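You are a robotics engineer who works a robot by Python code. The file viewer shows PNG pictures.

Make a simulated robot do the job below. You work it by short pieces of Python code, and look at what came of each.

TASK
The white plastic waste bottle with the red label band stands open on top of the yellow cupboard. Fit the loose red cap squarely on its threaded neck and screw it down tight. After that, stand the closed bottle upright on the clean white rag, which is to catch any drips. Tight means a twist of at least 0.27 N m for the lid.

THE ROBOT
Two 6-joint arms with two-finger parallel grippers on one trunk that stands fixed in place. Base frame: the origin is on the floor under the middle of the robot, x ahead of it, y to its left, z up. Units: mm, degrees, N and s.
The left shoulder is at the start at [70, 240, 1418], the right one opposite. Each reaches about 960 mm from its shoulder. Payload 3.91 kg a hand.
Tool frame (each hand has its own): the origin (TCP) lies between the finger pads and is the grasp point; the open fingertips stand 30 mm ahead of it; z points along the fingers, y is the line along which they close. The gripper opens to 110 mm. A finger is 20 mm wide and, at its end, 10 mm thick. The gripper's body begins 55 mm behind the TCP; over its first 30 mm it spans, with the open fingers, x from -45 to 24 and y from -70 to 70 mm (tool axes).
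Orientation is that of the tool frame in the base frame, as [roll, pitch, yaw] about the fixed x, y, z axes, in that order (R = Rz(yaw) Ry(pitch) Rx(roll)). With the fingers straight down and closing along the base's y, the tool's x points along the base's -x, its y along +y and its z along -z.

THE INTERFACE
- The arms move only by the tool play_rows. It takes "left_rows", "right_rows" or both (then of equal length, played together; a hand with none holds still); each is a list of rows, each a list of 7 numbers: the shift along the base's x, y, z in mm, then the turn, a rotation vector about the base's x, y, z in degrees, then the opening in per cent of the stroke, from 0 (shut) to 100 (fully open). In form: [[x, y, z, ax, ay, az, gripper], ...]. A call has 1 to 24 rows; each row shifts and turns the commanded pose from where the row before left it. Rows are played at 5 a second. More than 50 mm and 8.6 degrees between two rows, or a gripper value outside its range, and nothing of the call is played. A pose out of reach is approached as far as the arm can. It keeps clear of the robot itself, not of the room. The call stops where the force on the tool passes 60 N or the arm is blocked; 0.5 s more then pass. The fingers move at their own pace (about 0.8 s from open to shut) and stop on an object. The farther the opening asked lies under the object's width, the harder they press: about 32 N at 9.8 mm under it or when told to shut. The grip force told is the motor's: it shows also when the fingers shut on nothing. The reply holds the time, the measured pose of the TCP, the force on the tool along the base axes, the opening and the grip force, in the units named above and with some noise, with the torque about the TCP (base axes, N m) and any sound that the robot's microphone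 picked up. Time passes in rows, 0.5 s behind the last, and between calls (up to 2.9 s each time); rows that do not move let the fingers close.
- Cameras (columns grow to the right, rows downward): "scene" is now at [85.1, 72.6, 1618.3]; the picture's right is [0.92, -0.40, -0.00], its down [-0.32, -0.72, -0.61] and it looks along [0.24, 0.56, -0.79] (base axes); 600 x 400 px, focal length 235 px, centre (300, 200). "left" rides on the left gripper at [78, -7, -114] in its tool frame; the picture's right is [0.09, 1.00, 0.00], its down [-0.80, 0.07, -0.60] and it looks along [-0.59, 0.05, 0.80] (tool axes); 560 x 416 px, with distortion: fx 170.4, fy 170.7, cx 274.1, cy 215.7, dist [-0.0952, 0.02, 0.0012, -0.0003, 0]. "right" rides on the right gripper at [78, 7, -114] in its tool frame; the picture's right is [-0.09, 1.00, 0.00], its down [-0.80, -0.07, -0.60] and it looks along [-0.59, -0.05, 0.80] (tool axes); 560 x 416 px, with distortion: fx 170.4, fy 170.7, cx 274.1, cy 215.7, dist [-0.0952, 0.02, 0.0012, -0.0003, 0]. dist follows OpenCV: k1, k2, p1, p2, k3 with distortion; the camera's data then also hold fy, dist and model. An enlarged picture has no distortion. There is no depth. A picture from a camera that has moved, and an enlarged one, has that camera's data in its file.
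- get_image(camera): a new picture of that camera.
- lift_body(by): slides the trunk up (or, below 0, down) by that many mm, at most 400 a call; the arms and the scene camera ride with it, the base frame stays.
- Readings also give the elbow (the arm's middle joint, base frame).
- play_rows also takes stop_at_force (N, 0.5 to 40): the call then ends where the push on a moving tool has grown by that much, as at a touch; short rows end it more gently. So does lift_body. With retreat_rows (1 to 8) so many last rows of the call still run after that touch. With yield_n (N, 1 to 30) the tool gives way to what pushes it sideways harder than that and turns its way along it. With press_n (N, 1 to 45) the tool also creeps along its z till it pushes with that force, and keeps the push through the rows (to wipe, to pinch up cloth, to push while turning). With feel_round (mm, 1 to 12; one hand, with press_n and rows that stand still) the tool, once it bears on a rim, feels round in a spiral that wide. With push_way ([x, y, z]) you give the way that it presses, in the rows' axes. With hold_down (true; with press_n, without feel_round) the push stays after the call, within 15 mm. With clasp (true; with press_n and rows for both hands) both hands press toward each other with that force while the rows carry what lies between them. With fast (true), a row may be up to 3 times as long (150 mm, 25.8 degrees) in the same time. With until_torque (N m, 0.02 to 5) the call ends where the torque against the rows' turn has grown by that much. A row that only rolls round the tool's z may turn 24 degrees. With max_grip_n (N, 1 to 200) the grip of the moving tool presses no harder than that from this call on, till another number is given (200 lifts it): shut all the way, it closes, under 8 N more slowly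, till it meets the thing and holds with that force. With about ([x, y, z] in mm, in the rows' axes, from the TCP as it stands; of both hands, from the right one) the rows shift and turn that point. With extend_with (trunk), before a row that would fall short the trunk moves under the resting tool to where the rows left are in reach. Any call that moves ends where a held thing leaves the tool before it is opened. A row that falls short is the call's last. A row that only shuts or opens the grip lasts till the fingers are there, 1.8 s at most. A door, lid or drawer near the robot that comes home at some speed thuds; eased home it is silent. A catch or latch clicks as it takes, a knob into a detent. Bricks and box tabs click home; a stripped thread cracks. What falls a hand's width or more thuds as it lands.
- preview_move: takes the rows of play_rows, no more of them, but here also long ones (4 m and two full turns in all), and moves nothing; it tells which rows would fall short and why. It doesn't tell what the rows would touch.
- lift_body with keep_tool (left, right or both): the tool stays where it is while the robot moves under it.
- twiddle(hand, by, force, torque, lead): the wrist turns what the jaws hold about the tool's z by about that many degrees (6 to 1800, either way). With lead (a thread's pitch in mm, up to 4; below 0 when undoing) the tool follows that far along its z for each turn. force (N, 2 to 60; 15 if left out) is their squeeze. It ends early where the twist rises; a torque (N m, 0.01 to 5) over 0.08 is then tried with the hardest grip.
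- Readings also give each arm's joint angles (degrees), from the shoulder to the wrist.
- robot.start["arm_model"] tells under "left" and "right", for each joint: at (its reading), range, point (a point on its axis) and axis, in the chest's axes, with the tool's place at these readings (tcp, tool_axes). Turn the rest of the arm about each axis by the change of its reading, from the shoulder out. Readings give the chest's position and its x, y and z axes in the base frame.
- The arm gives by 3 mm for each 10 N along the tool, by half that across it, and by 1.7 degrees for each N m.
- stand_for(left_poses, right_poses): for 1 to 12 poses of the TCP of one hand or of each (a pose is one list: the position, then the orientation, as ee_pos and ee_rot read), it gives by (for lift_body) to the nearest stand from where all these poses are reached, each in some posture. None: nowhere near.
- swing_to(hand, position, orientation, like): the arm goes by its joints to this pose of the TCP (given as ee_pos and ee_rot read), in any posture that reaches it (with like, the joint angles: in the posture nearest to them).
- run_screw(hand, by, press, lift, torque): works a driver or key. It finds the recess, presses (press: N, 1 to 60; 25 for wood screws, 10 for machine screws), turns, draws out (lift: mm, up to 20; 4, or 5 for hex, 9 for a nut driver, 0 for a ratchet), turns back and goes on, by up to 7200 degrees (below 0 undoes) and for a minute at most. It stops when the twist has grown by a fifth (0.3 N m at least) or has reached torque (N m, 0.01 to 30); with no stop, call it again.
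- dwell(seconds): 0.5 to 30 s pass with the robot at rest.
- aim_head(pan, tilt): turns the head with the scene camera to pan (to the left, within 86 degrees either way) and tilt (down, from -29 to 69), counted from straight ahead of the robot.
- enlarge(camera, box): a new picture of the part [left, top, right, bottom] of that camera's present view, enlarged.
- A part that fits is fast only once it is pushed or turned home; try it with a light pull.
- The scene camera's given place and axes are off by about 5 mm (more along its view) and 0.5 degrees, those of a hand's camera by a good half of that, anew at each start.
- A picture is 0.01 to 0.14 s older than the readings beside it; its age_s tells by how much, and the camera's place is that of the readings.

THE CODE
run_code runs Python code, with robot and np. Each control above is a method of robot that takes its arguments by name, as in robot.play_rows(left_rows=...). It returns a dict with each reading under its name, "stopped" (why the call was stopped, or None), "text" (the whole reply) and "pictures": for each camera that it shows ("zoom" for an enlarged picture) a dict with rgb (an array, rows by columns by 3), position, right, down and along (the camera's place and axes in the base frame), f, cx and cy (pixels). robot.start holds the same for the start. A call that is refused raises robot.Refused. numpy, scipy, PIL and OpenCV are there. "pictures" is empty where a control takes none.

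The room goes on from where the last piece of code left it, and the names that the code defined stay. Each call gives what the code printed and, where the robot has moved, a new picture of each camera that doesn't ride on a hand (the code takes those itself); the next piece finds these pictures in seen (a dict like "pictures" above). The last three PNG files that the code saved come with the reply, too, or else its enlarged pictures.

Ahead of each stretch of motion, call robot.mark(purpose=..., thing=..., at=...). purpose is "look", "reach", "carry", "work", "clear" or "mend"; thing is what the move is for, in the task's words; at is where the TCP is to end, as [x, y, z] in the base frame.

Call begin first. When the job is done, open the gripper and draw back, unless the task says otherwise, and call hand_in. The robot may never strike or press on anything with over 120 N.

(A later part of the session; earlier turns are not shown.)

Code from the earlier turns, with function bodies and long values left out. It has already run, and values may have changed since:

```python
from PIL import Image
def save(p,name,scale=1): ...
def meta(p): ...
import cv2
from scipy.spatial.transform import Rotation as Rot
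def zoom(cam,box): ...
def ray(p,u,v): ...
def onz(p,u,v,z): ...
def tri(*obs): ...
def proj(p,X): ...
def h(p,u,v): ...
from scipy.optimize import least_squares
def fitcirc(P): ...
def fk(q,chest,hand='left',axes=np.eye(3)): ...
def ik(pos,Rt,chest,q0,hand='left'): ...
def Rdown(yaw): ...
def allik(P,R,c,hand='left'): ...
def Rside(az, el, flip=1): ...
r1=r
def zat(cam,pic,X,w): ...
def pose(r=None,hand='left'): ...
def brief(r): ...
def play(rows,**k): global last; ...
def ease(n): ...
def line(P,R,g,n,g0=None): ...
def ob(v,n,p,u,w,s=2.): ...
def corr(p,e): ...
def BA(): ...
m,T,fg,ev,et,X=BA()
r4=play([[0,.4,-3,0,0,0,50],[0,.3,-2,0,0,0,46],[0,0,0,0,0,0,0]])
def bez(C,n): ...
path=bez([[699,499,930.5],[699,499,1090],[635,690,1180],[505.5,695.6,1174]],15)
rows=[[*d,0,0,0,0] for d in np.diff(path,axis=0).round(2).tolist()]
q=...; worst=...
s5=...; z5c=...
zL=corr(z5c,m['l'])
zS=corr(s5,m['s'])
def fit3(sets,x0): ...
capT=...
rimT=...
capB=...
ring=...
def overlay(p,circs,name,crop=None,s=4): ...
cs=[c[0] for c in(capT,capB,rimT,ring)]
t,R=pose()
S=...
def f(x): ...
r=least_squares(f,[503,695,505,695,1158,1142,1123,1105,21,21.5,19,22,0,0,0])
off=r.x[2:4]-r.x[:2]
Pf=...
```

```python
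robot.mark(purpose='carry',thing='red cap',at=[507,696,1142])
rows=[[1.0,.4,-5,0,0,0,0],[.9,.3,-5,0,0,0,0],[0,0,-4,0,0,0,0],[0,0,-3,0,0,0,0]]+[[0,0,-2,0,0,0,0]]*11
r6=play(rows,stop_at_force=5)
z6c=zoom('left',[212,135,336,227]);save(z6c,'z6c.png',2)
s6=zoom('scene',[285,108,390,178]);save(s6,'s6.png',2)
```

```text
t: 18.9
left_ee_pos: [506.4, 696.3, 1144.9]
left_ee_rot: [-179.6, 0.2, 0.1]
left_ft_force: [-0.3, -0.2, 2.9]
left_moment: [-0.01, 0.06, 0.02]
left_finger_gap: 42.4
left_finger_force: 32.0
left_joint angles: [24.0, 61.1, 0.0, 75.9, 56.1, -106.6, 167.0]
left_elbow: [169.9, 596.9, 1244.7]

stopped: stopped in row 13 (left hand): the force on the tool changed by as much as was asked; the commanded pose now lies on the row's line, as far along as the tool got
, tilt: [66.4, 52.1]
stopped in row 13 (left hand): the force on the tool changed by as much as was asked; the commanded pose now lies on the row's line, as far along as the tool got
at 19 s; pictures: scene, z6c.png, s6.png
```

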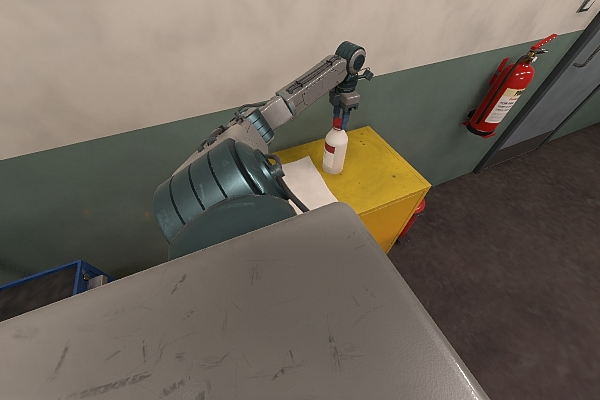

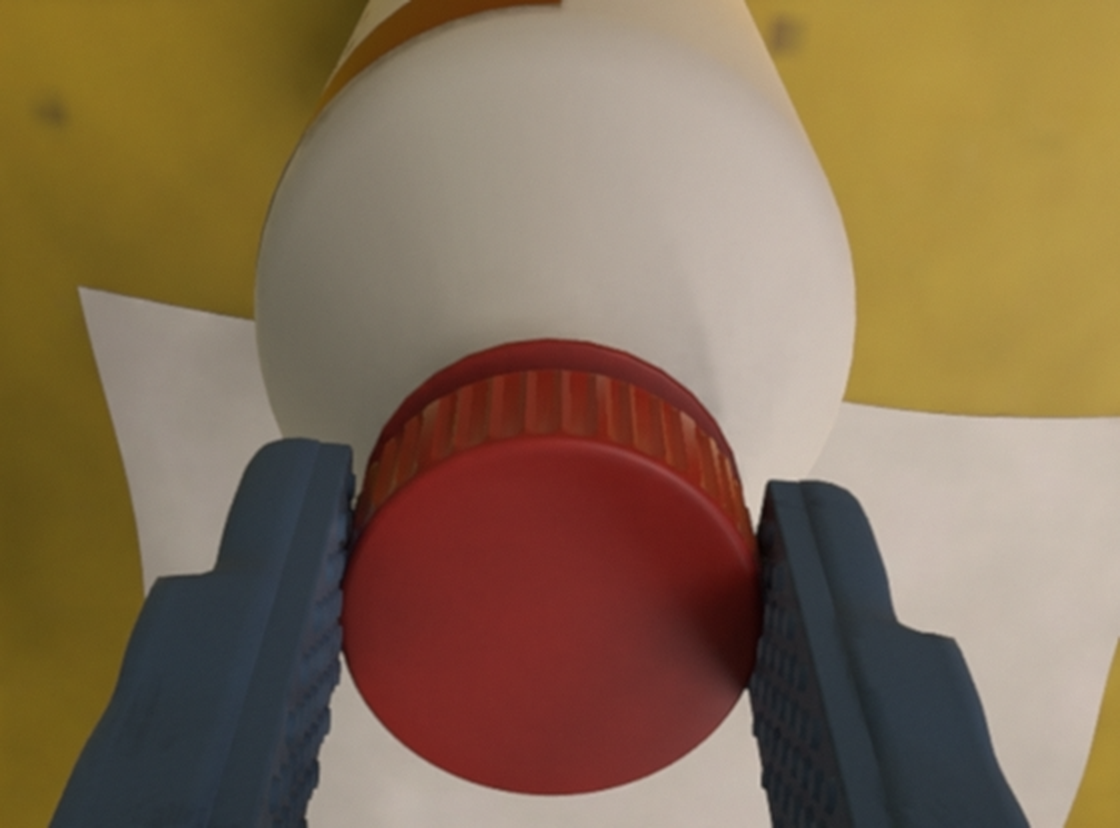

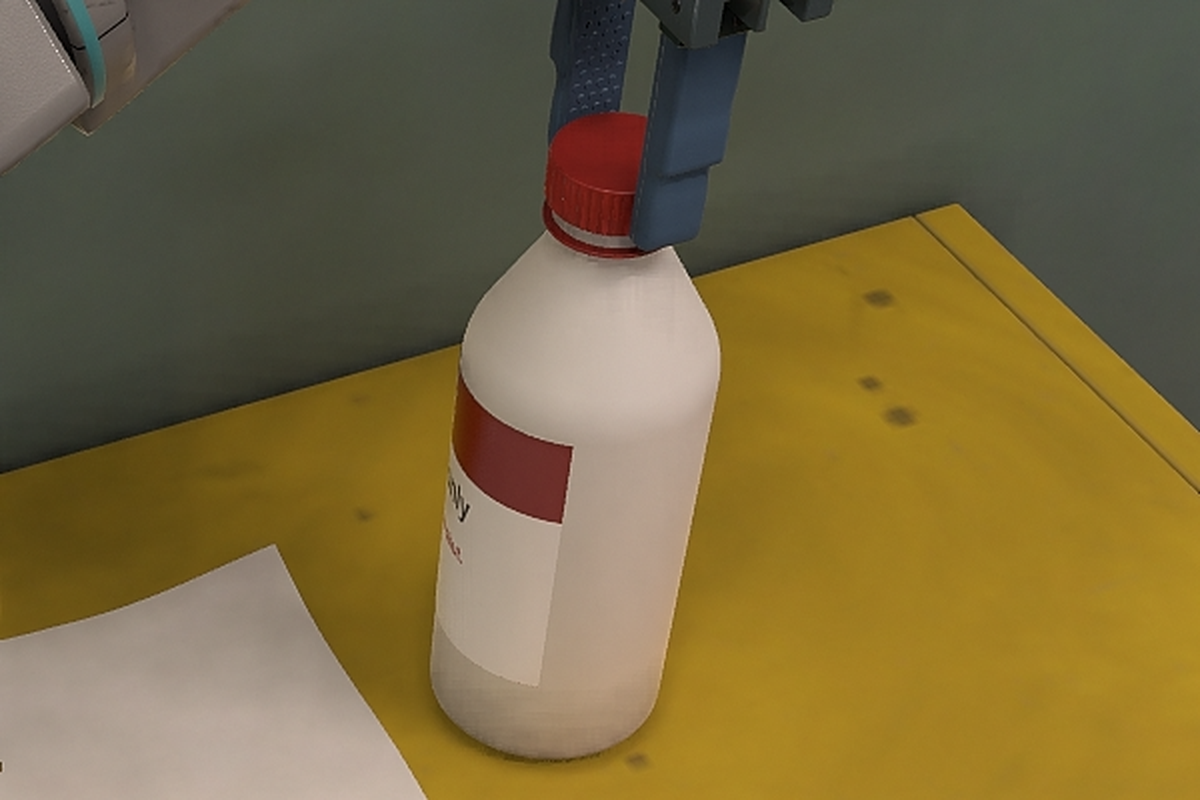

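```python
robot.mark(purpose='work',thing='red cap',at=[504,696,1141])
def capoff(): 
    t,R=pose();v=R@np.array([-2.2,0,0]);return [float(v[0]),float(v[1]),0.]
r7=play([[0,0,0,0,0,-8.5,0]]*24,press_n=12,until_torque=0.38,about=capoff())
z7c=zoom('left',[212,135,336,227]);save(z7c,'z7c.png',2)
s7=zoom('scene',[285,108,390,178]);save(s7,'s7.png',2)
```

```text
t: 24.4
left_ee_pos: [503.3, 695.8, 1142.0]
left_ee_rot: [-179.8, 0.6, 156.3]
left_ft_force: [0.2, -0.3, 11.8]
left_moment: [-0.09, -0.01, 0.0]
left_finger_gap: 42.4
left_finger_force: 32.0
left_joint angles: [22.4, 62.1, 0.0, 76.0, 58.3, -104.9, -36.5]
left_elbow: [164.0, 601.9, 1251.4]

stopped: None
, tilt: [66.4, 52.1]
at 24 s; pictures: scene, z7c.png, s7.png
```

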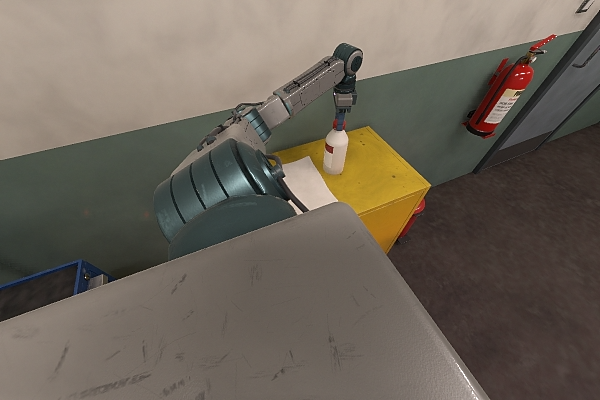

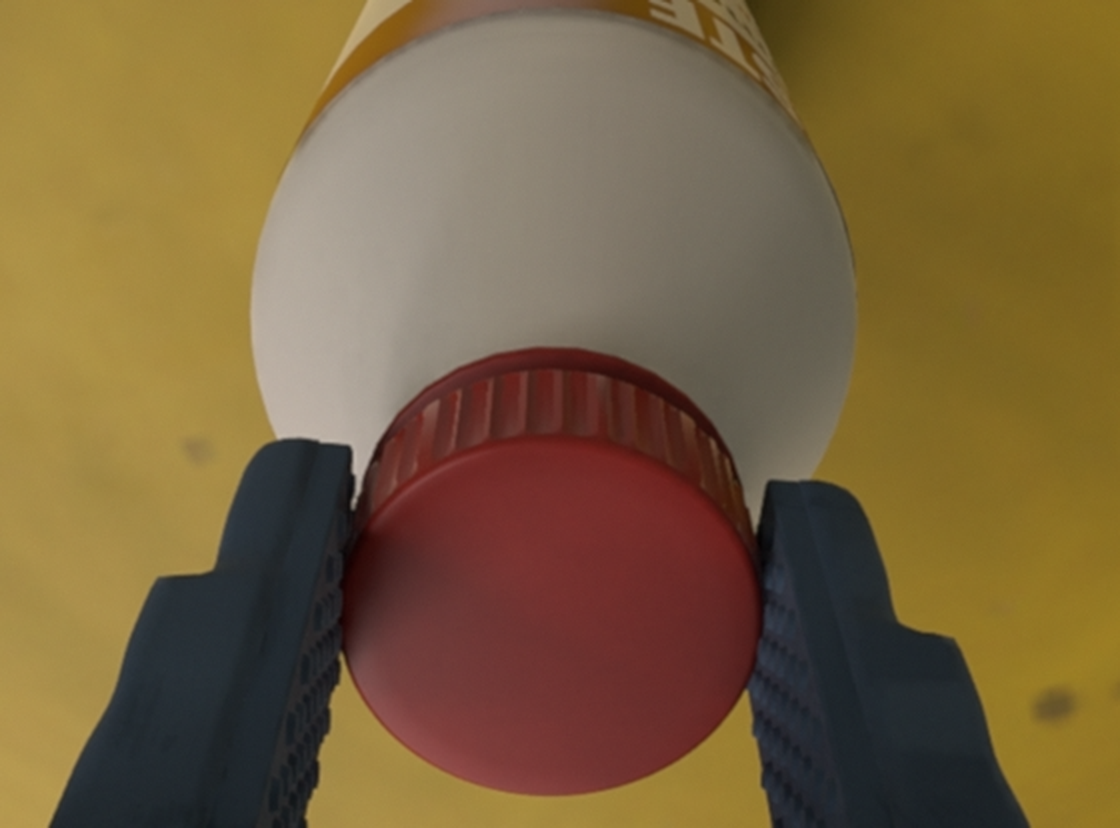

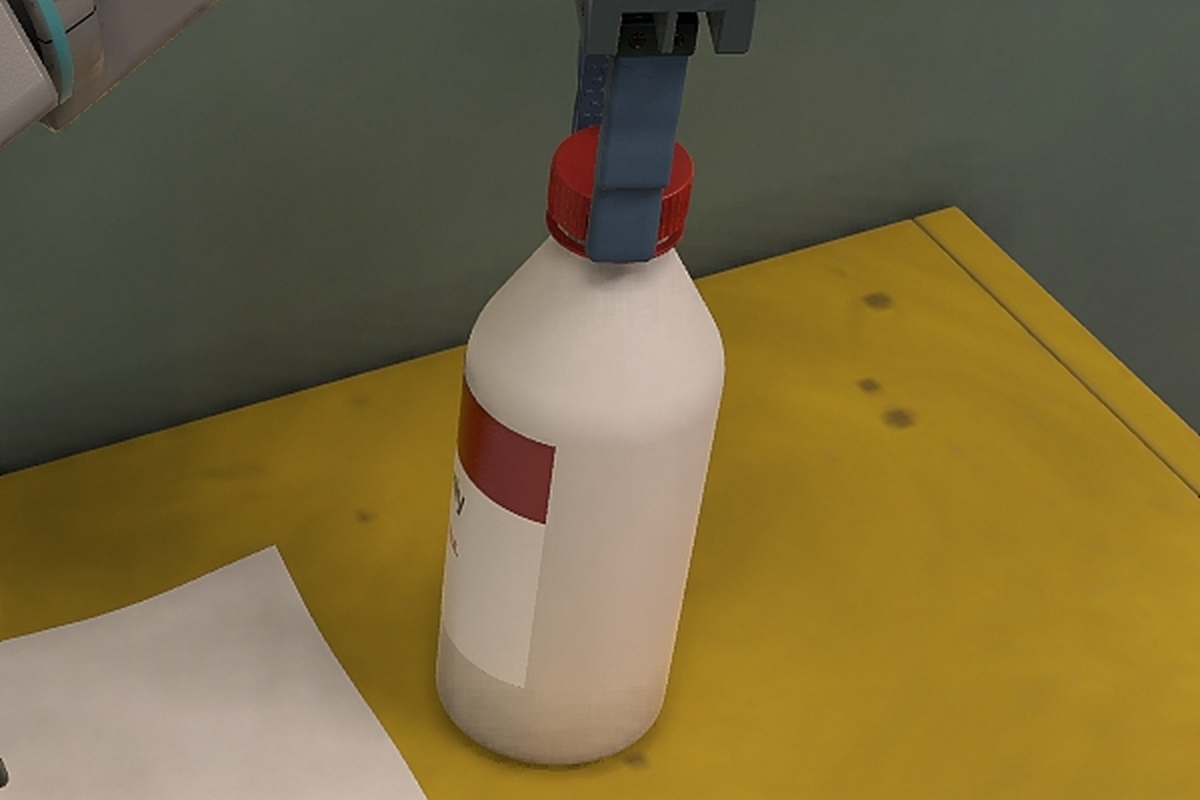

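```python
r8=play([[0,0,0,0,0,-5.4,0]]*24,press_n=22,until_torque=0.38,about=capoff())
z8c=zoom('left',[212,135,336,227]);save(z8c,'z8c.png',2)
s8=zoom('scene',[285,108,390,178]);save(s8,'s8.png',2)
```

```text
t: 29.7
left_ee_pos: [507.4, 695.3, 1142.2]
left_ee_rot: [-179.8, -0.1, 27.1]
left_ft_force: [0.6, 0.2, 23.3]
left_moment: [-0.24, 0.01, 0.21]
left_finger_gap: 42.4
left_finger_force: 32.0
left_joint angles: [24.1, 60.5, 0.0, 74.8, 55.7, -106.0, -166.6]
left_elbow: [171.9, 597.3, 1243.3]

stopped: None
, tilt: [66.4, 52.1]
at 30 s; pictures: scene, z8c.png, s8.png
```

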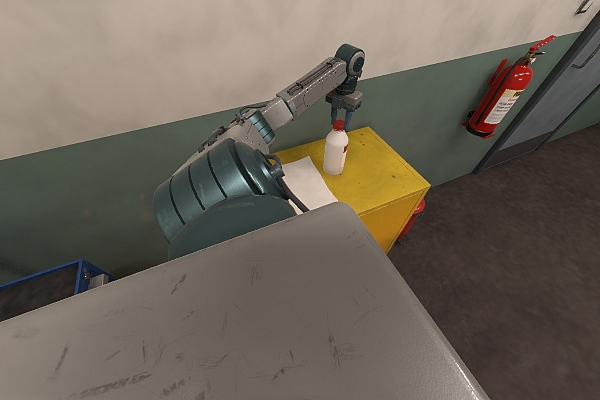

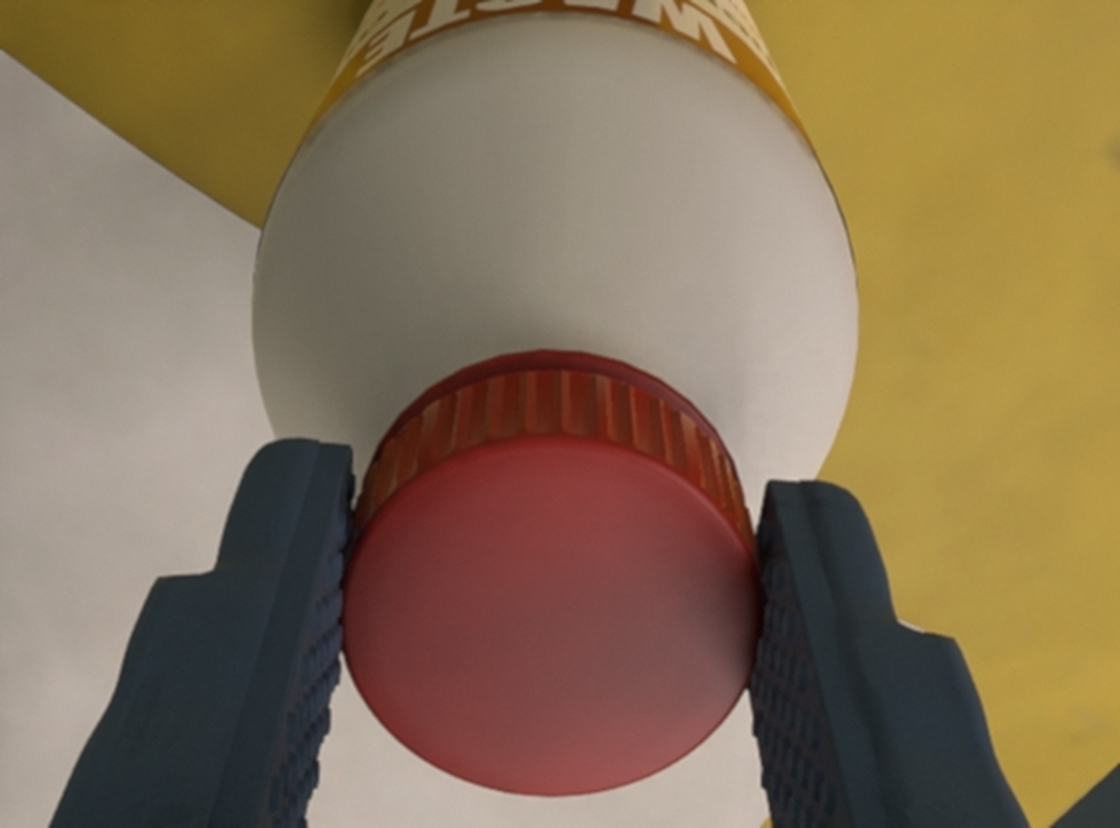

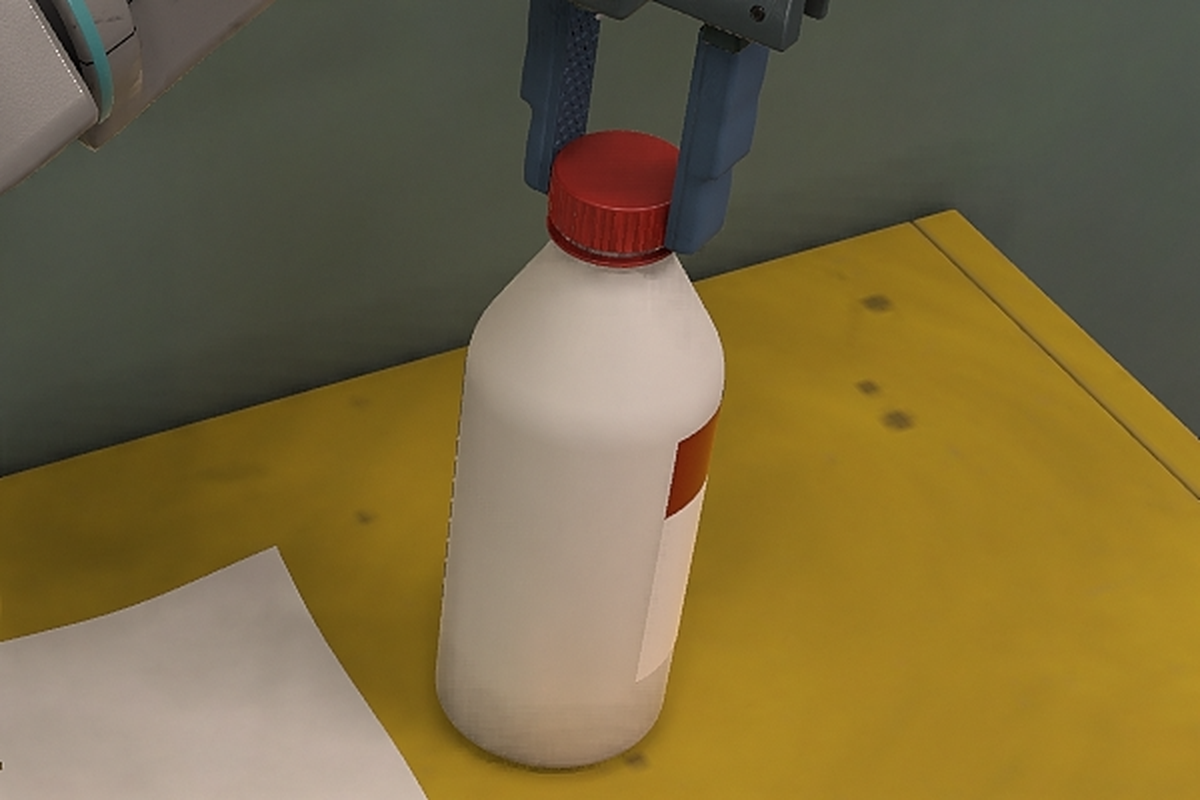

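```python
last=robot.dwell(seconds=0.5);brief(last)
```

```text
t: 30.2
left_ee_pos: [507.4, 695.3, 1142.2]
left_ee_rot: [-179.9, -0.1, 27.0]
left_ft_force: [0.0, -0.8, 23.0]
left_mean force: [0.29, -0.66, 23.23]
left_moment: [-0.27, 0.03, 0.2]
left_finger_gap: 42.4
left_finger_force: 31.7
left_joint angles: [24.1, 60.5, 0.0, 74.9, 55.7, -106.0, -166.8]
left_elbow: [169.2, 598.4, 1241.0]

stopped: None
, tilt: [66.4, 52.1]
at 30 s; pictures: scene
```

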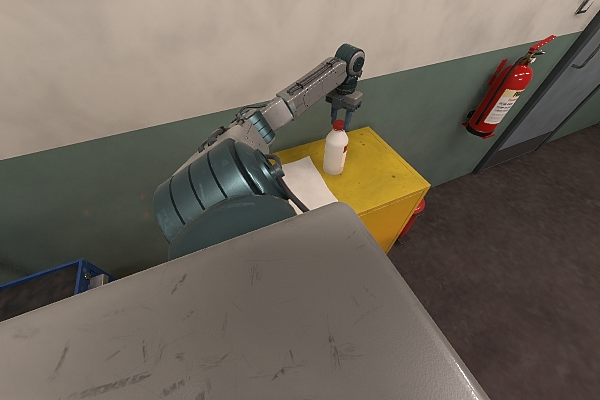

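```python
robot.mark(purpose='work',thing='red cap',at=[505.4,694.5,1142])
o=np.array(capoff())
rows=[[0,0,3.5,0,0,0,0],[0,0,3.2,0,0,0,0],[0,0,0,0,0,0,54]]+[[o[0]*x,o[1]*x*.6,0,0,0,88*x,54] for x in (.13,.24,.26,.24,.13)]+[[0,0,0,0,0,0,54]]
try:
    r9=play(rows)
except robot.Refused as e:
    print(e)
    rows=rows[:3]+[[0,0,0,0,0,80*x,54] for x in (.16,.28,.29,.27)]+[[o[0],o[1]*.6,0,0,0,8,54]]
    r9=play(rows)
z9c=zoom('left',[212,135,336,227]);save(z9c,'z9c.png',2)
s9=zoom('scene',[285,108,390,178]);save(s9,'s9.png',2)
```

```text
t: 32.8
left_ee_pos: [505.5, 696.3, 1136.7]
left_ee_rot: [-179.7, 0.2, 115.0]
left_ft_force: [0.0, -0.1, 0.3]
left_moment: [-0.04, 0.01, 0.0]
left_finger_gap: 59.0
left_finger_force: 0.1
left_joint angles: [22.7, 61.4, 0.0, 75.7, 57.3, -105.4, -78.0]
left_elbow: [164.0, 599.6, 1244.9]

stopped: None
, tilt: [66.4, 52.1]
at 33 s; pictures: scene, z9c.png, s9.png
```

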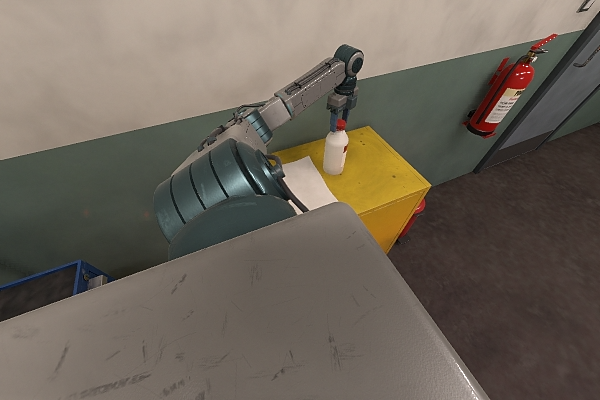

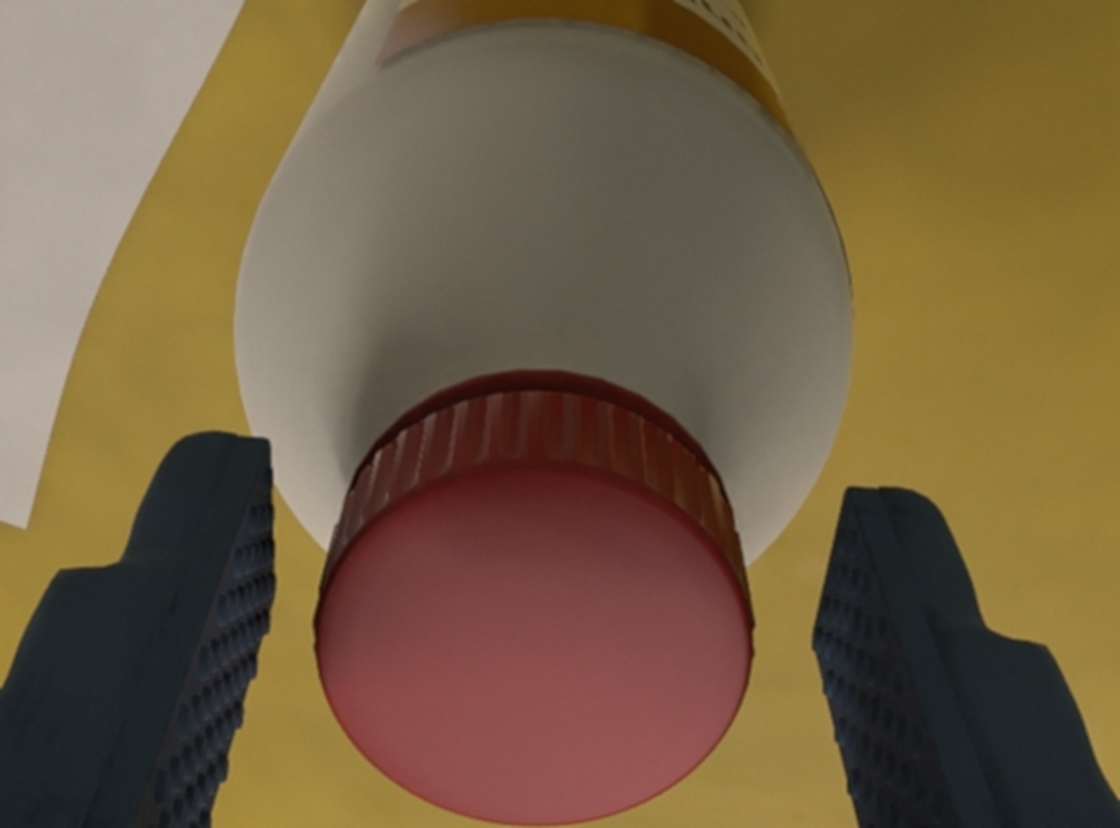

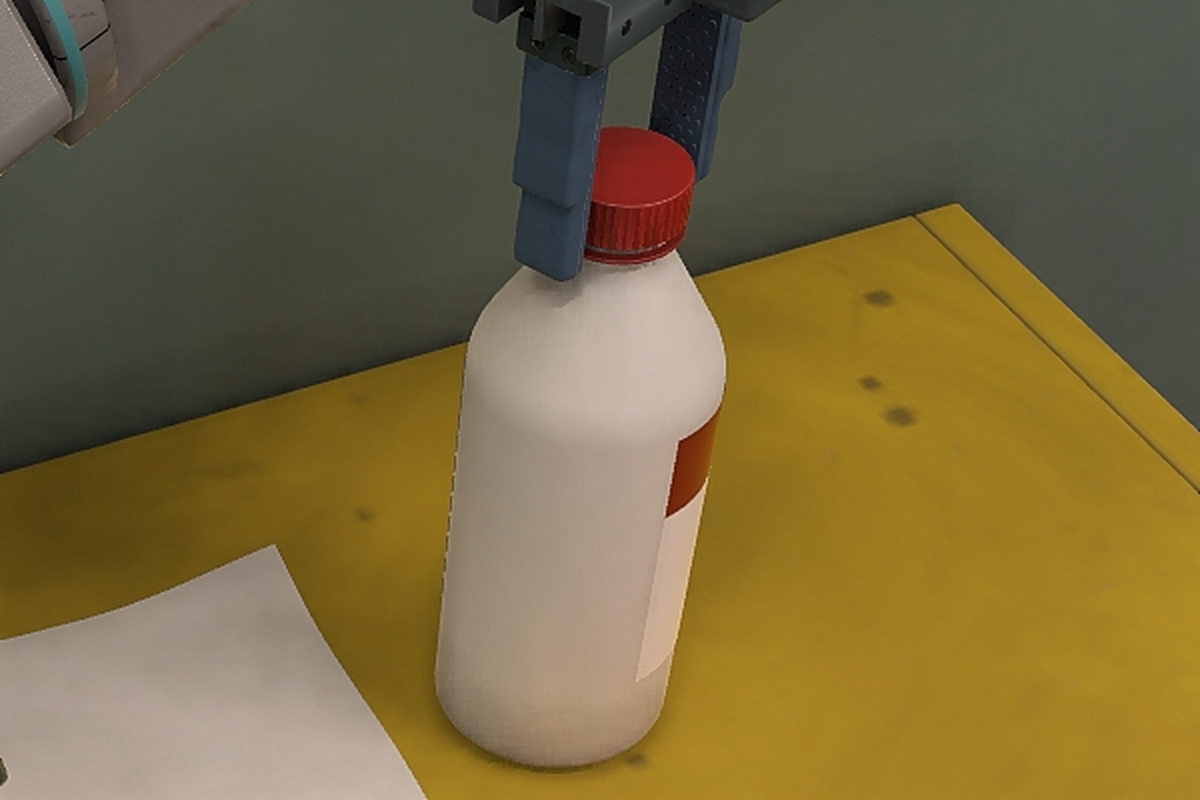

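```python
def incam(p):
    q=dict(p);q['position']=np.array([78,-7,-114.]);q['right']=np.array([.0883,.9961,0]);q['down']=np.array([-.8018,.071,-.5935]);q['along']=np.array([-.591,.0525,.805]);return corr(q,m['l'])
def capintool(p,pts):
    q=incam(p)
    r=least_squares(lambda x:[np.linalg.norm(onz(*h(q,*u),x[2])[:2]-x[:2])-21.3 for u in pts],[0,0,15]);return r.x
a=capintool(z5c,S['capT'][0]);b=capintool(z9c,[(317,640),(538,461),(751,640),(535,825),(380,519),(690,518),(380,768),(690,768)])
print(a,b,b-a)
t,R=pose();d=R@(b-a+np.array([-2.2,0,0]));print(d)
```

```text
[-3.16   0.667 15.872] [-3.525 -1.084 10.81 ] [-0.365 -1.751 -5.062]
[-0.486 -3.037  5.08 ]
at 33 s; pictures: none, as the robot has not moved
```

```python
robot.mark(purpose='work',thing='red cap',at=[505,694,1142])
r10=play([[-.5,-2.5,5.7,0,0,0,48],[0,0,0,0,0,0,0]])
z10c=zoom('left',[212,135,336,227]);save(z10c,'z10c.png',2)
r11=play([[0]*7]*4+[[0,0,0,0,0,-2.5,0]]*14,press_n=44,until_torque=0.40)
z11c=zoom('left',[212,135,336,227]);save(z11c,'z11c.png',2)
s11=zoom('scene',[285,108,390,178]);save(s11,'s11.png',2)
```

```text
t: 34.1
left_ee_pos: [505.0, 693.8, 1142.8]
left_ee_rot: [-179.7, -0.1, 114.5]
left_ft_force: [0.1, -0.2, -0.2]
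left_moment: [0.0, 0.02, 0.01]
left_finger_gap: 42.5
left_finger_force: 32.3
left_joint angles: [22.8, 61.6, 0.0, 76.6, 57.4, -106.0, -77.6]
left_elbow: [162.6, 598.1, 1245.8]

stopped: None
, tilt: [66.4, 52.1]
t: 40.2
left_ee_pos: [504.0, 687.4, 1131.4]
left_ee_rot: [179.8, -0.5, 80.3]
left_ft_force: [0.8, -2.1, 42.3]
left_moment: [-0.02, -0.05, 0.27]
left_finger_gap: 42.2
left_finger_force: 30.9
left_joint angles: [22.6, 60.2, 0.0, 75.0, 55.7, -104.4, -113.0]
left_elbow: [167.7, 596.5, 1238.6]

stopped: None
, tilt: [66.4, 52.1]
at 40 s; pictures: scene, z10c.png, z11c.png, s11.png
```

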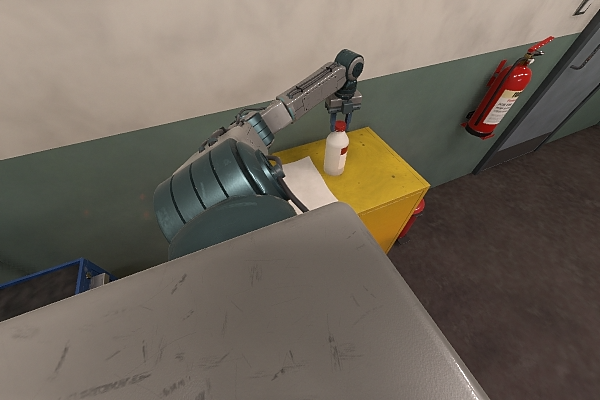

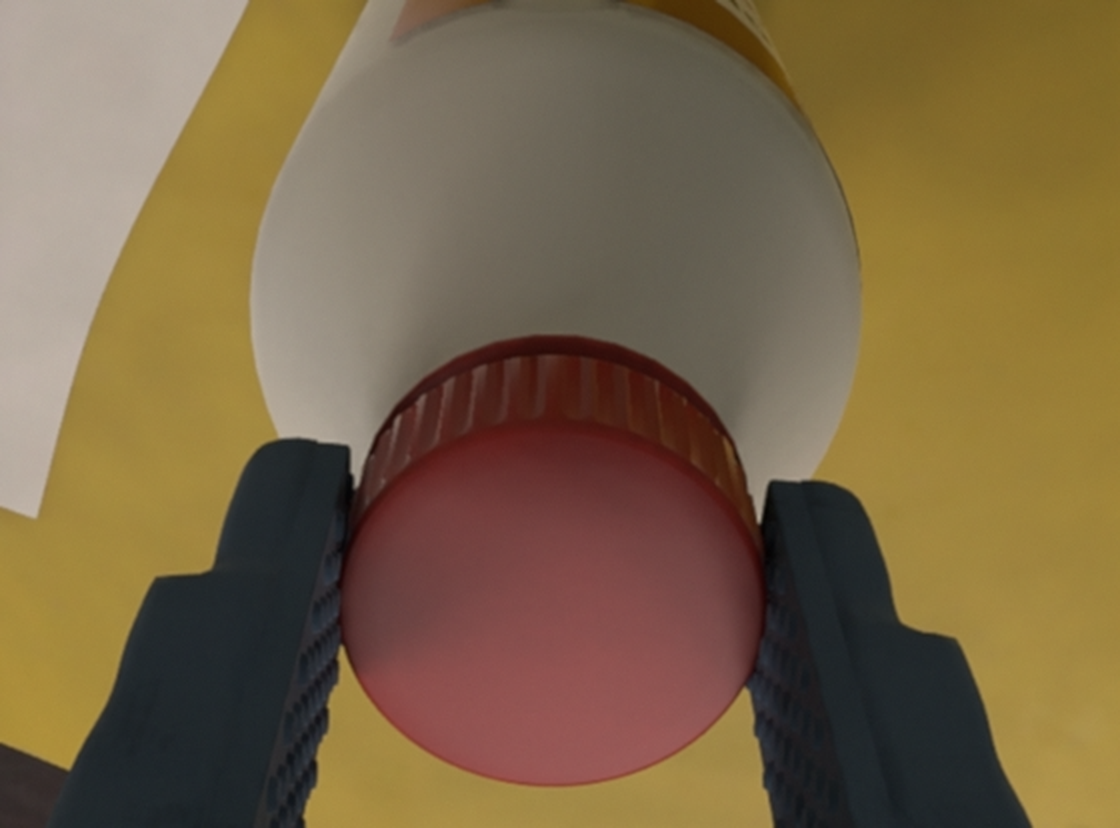

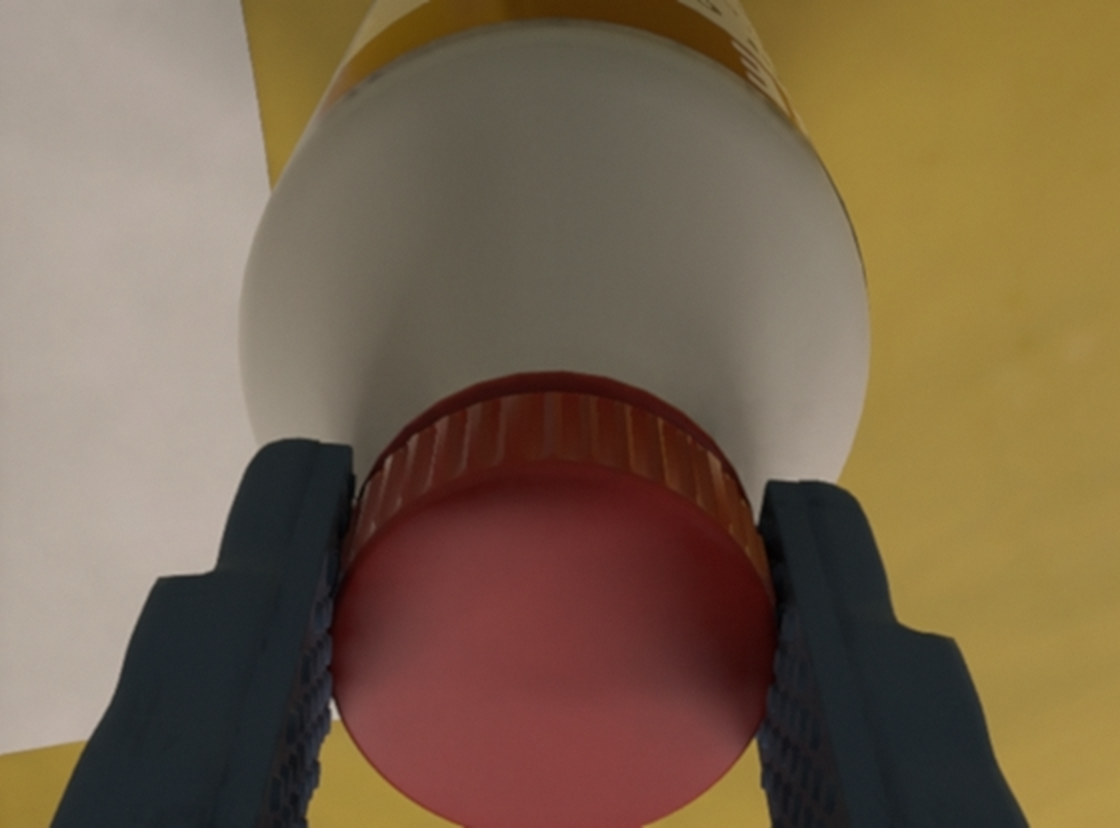

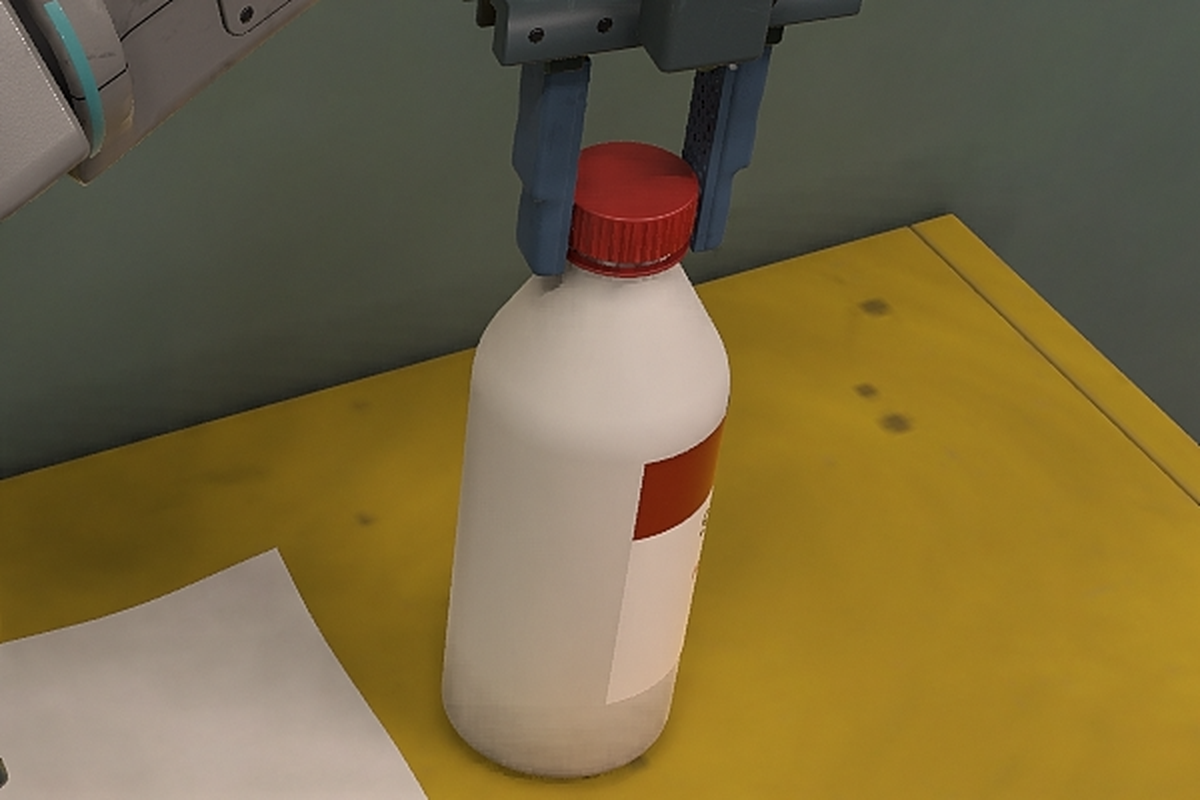

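```python
from scipy.spatial.transform import Slerp
chest=np.array([6,2,1417.4]);AX=r1['chest axes']
def slerp(R0,R1,n,u=None):
    u=np.r_[0,np.cumsum(ease(n))] if u is None else u
    return Slerp([0,1],Rot.from_matrix([R0,R1]))(np.clip(u,0,1)).as_matrix()
def torows(Ps,Rs,g):
    g=np.broadcast_to(g,len(Ps)-1)
    return [[*(Ps[i+1]-Ps[i]).round(3).tolist(),*np.degrees(Rot.from_matrix(Rs[i+1]@Rs[i].T).as_rotvec()).round(3).tolist(),float(g[i])] for i in range(len(Ps)-1)]
def check(Ps,Rs,q,hand='left',step=3):
    q=np.array(q,float);Q=[]
    for i,(P,R) in enumerate(zip(Ps,Rs)):
        q,e=ik(P,R,chest,q,hand);Q.append(q)
        if i%step==0 or e>.5 or i==len(Ps)-1: print('  ',P.round(0),q.round(0),round(e,1),'elbow',fk(q,chest,hand)[2][3].round(0))
    rw=np.array(torows(Ps,Rs,0));print('   max step',np.linalg.norm(rw[:,:3],axis=1).max().round(1),np.linalg.norm(rw[:,3:6],axis=1).max().round(2),'min q6',np.min(Q,0)[5].round(1));return q
M=np.array([740,140,1095.])
print('left carry');PL=bez([[504,690,1155],[690,690,1160],[810,450,1185],M],22);RL=slerp(Rdown(80),Rdown(55),22);qL=check(PL,RL,last['left_joint angles'])
pr,Rr=pose(hand='right')
for flip in (1,-1):
    print('right',flip);Rg=Rside(85,0,flip);G=np.array([740,140,905.]);pre=G-Rg[:,2]*110
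    PR=bez([pr,pr+[0,20,-150],pre-Rg[:,2]*120,pre],22);RR=slerp(Rr,Rg,22);qR=check(PR,RR,last['right_joint angles'],'right')
    print(ik(G,Rg,chest,qR,'right'))
print('left regrasp');Rb=Rside(20,20);Pb=np.array([740,140,995.])
qb=check(bez([M,M+[-50,-18,10],Pb+[-50,-18,30],Pb],14),slerp(Rdown(30),Rb,14),qL)
print('to rag');qr=check(bez([Pb,[720,200,1100],[450,600,1100],[305,672,1060]],22),slerp(Rb,Rside(80,20),22),qb)
```

```text
left carry
   [ 504.  690. 1155.] [  23.   62.    0.   77.   58. -107. -112.] 0.0 elbow [ 167.  602. 1250.]
   [ 545.  686. 1156.] [  34.   54.    0.   70.   46. -111. -119.] 0.0 elbow [ 224.  572. 1230.]
   [ 627.  649. 1160.] [  48.   42.    0.   58.   28. -112. -127.] 0.0 elbow [ 316.  512. 1231.]
   [ 705.  557. 1162.] [  57.   29.    0.   52.   17. -111. -128.] 0.0 elbow [ 383.  440. 1239.]
   [ 749.  430. 1153.] [  58.   17.    0.   53.   10. -112. -125.] 0.0 elbow [ 415.  362. 1227.]
   [ 760.  304. 1134.] [  56.    6.    0.   57.    4. -112. -122.] 0.0 elbow [ 421.  283. 1205.]
   [ 752.  204. 1112.] [  53.   -3.    0.   59.   -2. -112. -121.] 0.0 elbow [ 411.  216. 1187.]
   [ 741.  147. 1097.] [  51.   -9.    0.   60.   -6. -111. -120.] 0.0 elbow [ 399.  177. 1178.]
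   [ 740.  140. 1095.] [  50.   -9.    0.   60.   -6. -111. -120.] 0.0 elbow [ 398.  173. 1177.]
   max step 45.0 1.64 min q6 -112.5
right 1
   [ 722. -246. 1104.] [  47.    1.    0.   68.    1. -115.   -0.] 2.5 elbow [ 389. -245. 1156.]
   [ 722. -245. 1100.] [  48.    1.    0.   67.    2. -115.    1.] 2.1 elbow [ 389. -246. 1157.]
   [ 722. -244. 1092.] [  48.    1.    0.   65.    4. -115.    3.] 1.0 elbow [ 390. -249. 1158.]
   [ 722. -242. 1081.] [  48.    2.    0.   63.    6. -115.    6.] 0.0 elbow [ 391. -252. 1160.]
   [ 722. -226. 1035.] [  50.    3.    0.   50.   18. -111.   16.] 0.0 elbow [ 400. -263. 1171.]
   [ 722. -187.  981.] [  56.    4.    0.   26.   33. -101.   25.] 0.0 elbow [ 422. -265. 1205.]
   [ 722. -169.  965.] [ 63.   3.   0.   6.  38. -93.  24.] 1.6 elbow [ 447. -264. 1252.]
   [ 722. -149.  950.] [ 61.   3.   0.   6.  44. -92.  28.] 11.7 elbow [ 441. -261. 1239.]
   [ 723. -128.  939.] [ 59.   2.   0.   6.  50. -91.  32.] 20.3 elbow [ 435. -257. 1227.]
   [ 723. -105.  929.] [ 58.   2.   0.   6.  56. -89.  36.] 27.4 elbow [ 429. -252. 1216.]
   [724. -83. 921.] [ 56.   1.   0.   6.  62. -87.  40.] 33.0 elbow [ 423. -246. 1205.]
   [725. -62. 915.] [ 54.  -0.   0.   6.  68. -86.  43.] 37.3 elbow [ 417. -239. 1196.]
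   [726. -41. 911.] [ 53.  -1.   0.   6.  73. -84.  46.] 40.4 elbow [ 412. -231. 1187.]
   [727. -23. 908.] [ 52.  -2.   0.   6.  78. -82.  48.] 42.6 elbow [ 407. -224. 1180.]
   [728.  -6. 907.] [ 51.  -3.   0.   6.  83. -80.  50.] 44.0 elbow [ 402. -216. 1174.]
   [729.   8. 906.] [ 50.  -4.   0.   6.  86. -78.  52.] 45.0 elbow [ 398. -209. 1170.]
   [729.  19. 905.] [ 49.  -5.   0.   6.  89. -77.  53.] 45.6 elbow [ 395. -204. 1166.]
   [730.  27. 905.] [ 49.  -6.   0.   6.  91. -76.  54.] 46.0 elbow [ 392. -200. 1164.]
   [730.  30. 905.] [ 48.  -6.   0.   6.  92. -76.  54.] 46.1 elbow [ 391. -198. 1163.]
   max step 24.6 8.05 min q6 -115.0
(array([ 48.756, -13.437,   0.   ,   5.977,  91.102, -66.   ,  54.414]), np.float64(68.27091500694485))
right -1
   [ 722. -246. 1104.] [  47.    1.    0.   68.    1. -115.   -0.] 2.5 elbow [ 389. -245. 1156.]
   [ 722. -242. 1081.] [  44.    2.    0.   70.    6. -110.   -3.] 0.0 elbow [ 372. -252. 1138.]
   [ 722. -226. 1035.] [ 37.   4.   0.  73.  18. -98. -10.] 0.0 elbow [ 338. -265. 1106.]
   [ 722. -187.  981.] [ 31.   4.   0.  71.  33. -82. -26.] 0.0 elbow [ 302. -269. 1079.]
   [ 723. -128.  939.] [ 29.   2.   0.  60.  53. -69. -52.] 0.0 elbow [ 292. -256. 1072.]
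   [725. -62. 915.] [ 35.  -1.   0.  39.  74. -67. -85.] 0.0 elbow [ 325. -234. 1094.]
   [727. -23. 908.] [  49.   -3.    0.    6.   88.  -70. -114.] 2.2 elbow [ 396. -221. 1167.]
   [728.  -6. 907.] [  49.   -4.    0.    6.   90.  -72. -118.] 15.6 elbow [ 394. -214. 1165.]
   [729.   8. 906.] [  49.   -4.    0.    6.   91.  -73. -121.] 27.1 elbow [ 393. -208. 1164.]
   [729.  19. 905.] [  48.   -5.    0.    6.   91.  -74. -124.] 36.4 elbow [ 392. -203. 1163.]
   [730.  27. 905.] [  48.   -6.    0.    6.   92.  -75. -125.] 42.9 elbow [ 392. -199. 1163.]
   [730.  30. 905.] [  48.   -6.    0.    6.   92.  -76. -126.] 46.1 elbow [ 391. -198. 1163.]
   max step 24.6 7.66 min q6 -115.0
(array([  48.764,  -13.437,    0.   ,    5.976,   91.103,  -66.002, -125.583]), np.float64(68.24771042119671))
left regrasp
   [ 740.  140. 1095.] [  50.   -9.    0.   60.   -6. -111. -145.] 0.0 elbow [ 398.  173. 1177.]
   [ 723.  134. 1094.] [  44.  -13.    0.   72.  -15. -108. -148.] 0.0 elbow [ 363.  150. 1143.]
   [ 703.  127. 1066.] [  31.  -19.    0.   85.  -29.  -90. -154.] 0.0 elbow [ 289.  109. 1095.]
   [ 712.  130. 1025.] [  21.  -21.    0.   85.  -40.  -61. -152.] 0.0 elbow [ 228.   95. 1067.]
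   [ 732.  137. 1000.] [  18.  -19.    0.   78.  -54.  -39. -140.] 0.0 elbow [ 212.  108. 1056.]
   [740. 140. 995.] [  18.  -18.    0.   75.  -61.  -34. -132.] 0.0 elbow [ 213.  114. 1054.]
   max step 14.4 7.18 min q6 -110.6
to rag
   [740. 140. 995.] [  18.  -18.    0.   75.  -61.  -34. -132.] 0.0 elbow [ 213.  114. 1054.]
   [ 726.  168. 1024.] [  17.  -17.    0.   82.  -58.  -39. -136.] 0.0 elbow [ 205.  118. 1050.]
   [ 680.  244. 1057.] [  12.  -13.    0.   95.  -53.  -48. -139.] 0.0 elbow [ 179.  148. 1033.]
   [ 610.  347. 1077.] [   7.   -2.    0.  107.  -49.  -60. -135.] 0.0 elbow [ 140.  223. 1014.]
   [ 525.  458. 1084.] [  -1.   16.    0.  116.  -42.  -74. -123.] 0.0 elbow [  84.  351. 1023.]
   [ 439.  559. 1082.] [ -13.   38.    0.  119.  -31.  -87. -102.] 0.0 elbow [  19.  494. 1100.]
   [ 362.  633. 1073.] [-29.  59.   0. 118. -18. -94. -75.] 0.0 elbow [ -11.  593. 1226.]
   [ 311.  669. 1062.] [-43.  73.   0. 117.  -8. -96. -55.] 0.0 elbow [   8.  633. 1319.]
   [ 305.  672. 1060.] [-45.  75.   0. 117.  -6. -96. -52.] 0.0 elbow [  13.  637. 1330.]
   max step 46.9 3.93 min q6 -95.9
at 40 s; pictures: none, as the robot has not moved
```

```python
for x in (600,640,680):
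  for y in (60,100,140):
    z=1095
    while True:
        q,e=ik(np.array([x,y,z]),Rdown(180),chest,[45,-10,0,70,-5,-110,0])
        if (e<.5 and q[5]>-112.5) or z<1000:break
        z-=10
    print((x,y,z),'L',q.round(0))
    for az in (50,65,80):
        q,e=ik(np.array([x,y,z-182]),Rside(az,0,-1),chest,[30,-10,0,50,80,-60,-100],'right');print('      R',az,q.round(0),round(e))
    for az in (-30,-10):
        q,e=ik(np.array([x,y,z-105]),Rside(az,20,-1),chest,[20,-10,0,80,30,-40,-20]);print('      Lb',az,q.round(0),round(e))
```

```text
(600, 60, 1015) L [  26.  -23.    0.   85.  -22. -112.    2.]
      R 50 [  13.  -13.    0.   44.  107.  -48. -133.] 0
      R 65 [  21.  -10.    0.   35.  100.  -61. -129.] 0
      R 80 [  37.   -8.    0.    6.   97.  -75. -138.] 3
      Lb -30 [ -1. -12.   0.  87.  46. -33. -64.] 0
      Lb -10 [ -4. -20.   0.  87.  12. -17. -34.] 0
(600, 100, 1005) L [  26.  -18.    0.   86.  -18. -112.    1.]
      R 50 [  17.  -16.    0.   36.  112.  -48. -142.] 0
      R 65 [  26.  -13.    0.   23.  103.  -60. -138.] 0
      R 80 [  37.  -11.    0.    6.   96.  -71. -139.] 15
      Lb -30 [ -1.  -7.   0.  86.  52. -33. -65.] 0
      Lb -10 [ -4. -14.   0.  88.  18. -17. -34.] 0
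(600, 140, 995) L [  25.  -13.    0.   87.  -13. -113.    1.]
      R 50 [  24.  -18.    0.   20.  120.  -49. -154.] 0
      R 65 [  33.  -15.    0.    6.  110.  -59. -149.] 8
      R 80 [  36.  -14.    0.    6.   96.  -67. -140.] 29
      Lb -30 [ -1.  -1.   0.  85.  59. -33. -67.] 0
      Lb -10 [ -4.  -9.   0.  87.  24. -17. -35.] 0
(640, 60, 1035) L [  33.  -21.    0.   78.  -19. -112.    5.]
      R 50 [  19.  -13.    0.   41.  107.  -47. -132.] 0
      R 65 [  27.  -10.    0.   28.  101.  -61. -129.] 0
      R 80 [  40.   -8.    0.    6.   96.  -73. -135.] 13
      Lb -30 [  5. -11.   0.  84.  43. -34. -59.] 0
      Lb -10 [  2. -19.   0.  85.   6. -19. -26.] 0
(640, 100, 1025) L [  32.  -16.    0.   79.  -15. -112.    3.]
      R 50 [  23.  -15.    0.   31.  113.  -47. -141.] 0
      R 65 [  37.  -13.    0.    6.  109.  -61. -144.] 1
      R 80 [  40.  -11.    0.    6.   96.  -69. -136.] 25
      Lb -30 [  5.  -6.   0.  84.  49. -34. -61.] 0
      Lb -10 [  2. -14.   0.  85.  12. -19. -28.] 0
(640, 140, 1015) L [  31.  -12.    0.   80.  -11. -112.    2.]
      R 50 [  34.  -18.    0.    6.  127.  -51. -159.] 1
      R 65 [  37.  -15.    0.    6.  109.  -57. -145.] 16
      R 80 [  39.  -14.    0.    6.   96.  -65. -136.] 38
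      Lb -30 [  5.  -1.   0.  83.  56. -34. -63.] 0
      Lb -10 [  2.  -9.   0.  85.  19. -19. -29.] 0
(680, 60, 1065) L [  41.  -19.    0.   70.  -15. -112.    7.]
      R 50 [  23.  -13.    0.   39.  105.  -46. -128.] 0
      R 65 [  33.  -10.    0.   24.  101.  -60. -128.] 0
      R 80 [  44.   -8.    0.    6.   96.  -72. -131.] 19
      Lb -30 [ 10. -11.   0.  82.  39. -36. -54.] 0
      Lb -10 [  8. -18.   0.  83.   1. -23. -21.] 0
(680, 100, 1055) L [  40.  -15.    0.   72.  -12. -112.    5.]
      R 50 [  27.  -15.    0.   29.  111.  -45. -137.] 0
      R 65 [  41.  -12.    0.    6.  108.  -60. -140.] 5
      R 80 [  44.  -11.    0.    6.   95.  -68. -132.] 30
      Lb -30 [ 10.  -6.   0.  82.  45. -36. -55.] 0
      Lb -10 [  7. -14.   0.  84.   8. -23. -22.] 0
(680, 140, 1045) L [  39.  -11.    0.   73.   -9. -112.    3.]
      R 50 [  38.  -18.    0.    6.  126.  -48. -155.] 2
      R 65 [  41.  -15.    0.    6.  108.  -56. -141.] 19
      R 80 [  43.  -14.    0.    6.   95.  -65. -133.] 44
      Lb -30 [ 10.  -1.   0.  81.  51. -36. -58.] 0
      Lb -10 [  7.  -9.   0.  84.  14. -23. -24.] 0
at 40 s; pictures: none, as the robot has not moved
```

```python
M=np.array([700,60,1072.])
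robot.mark(purpose='carry',thing='waste bottle, to the right hand that holds it for tightening',at=M.tolist())
r12=play([[0,0,z,0,0,0,0] for z in (7,10,10,10,8,4)]+[[0]*7])
z12c=zoom('left',[212,135,336,227]);save(z12c,'z12c.png',2)
s12=zoom('scene',[280,100,400,180]);save(s12,'s12.png',2)
```

```text
t: 42.1
left_ee_pos: [506.1, 693.6, 1155.5]
left_ee_rot: [-180.0, -0.1, 79.9]
left_ft_force: [-0.6, -0.9, -1.0]
left_moment: [-0.01, -0.01, 0.0]
left_finger_gap: 42.2
left_finger_force: 30.2
left_joint angles: [23.9, 62.1, 0.0, 77.1, 57.9, -107.3, -112.1]
left_elbow: [167.3, 605.2, 1251.8]

stopped: None
, tilt: [66.4, 52.1]
at 42 s; pictures: scene, z12c.png, s12.png
```

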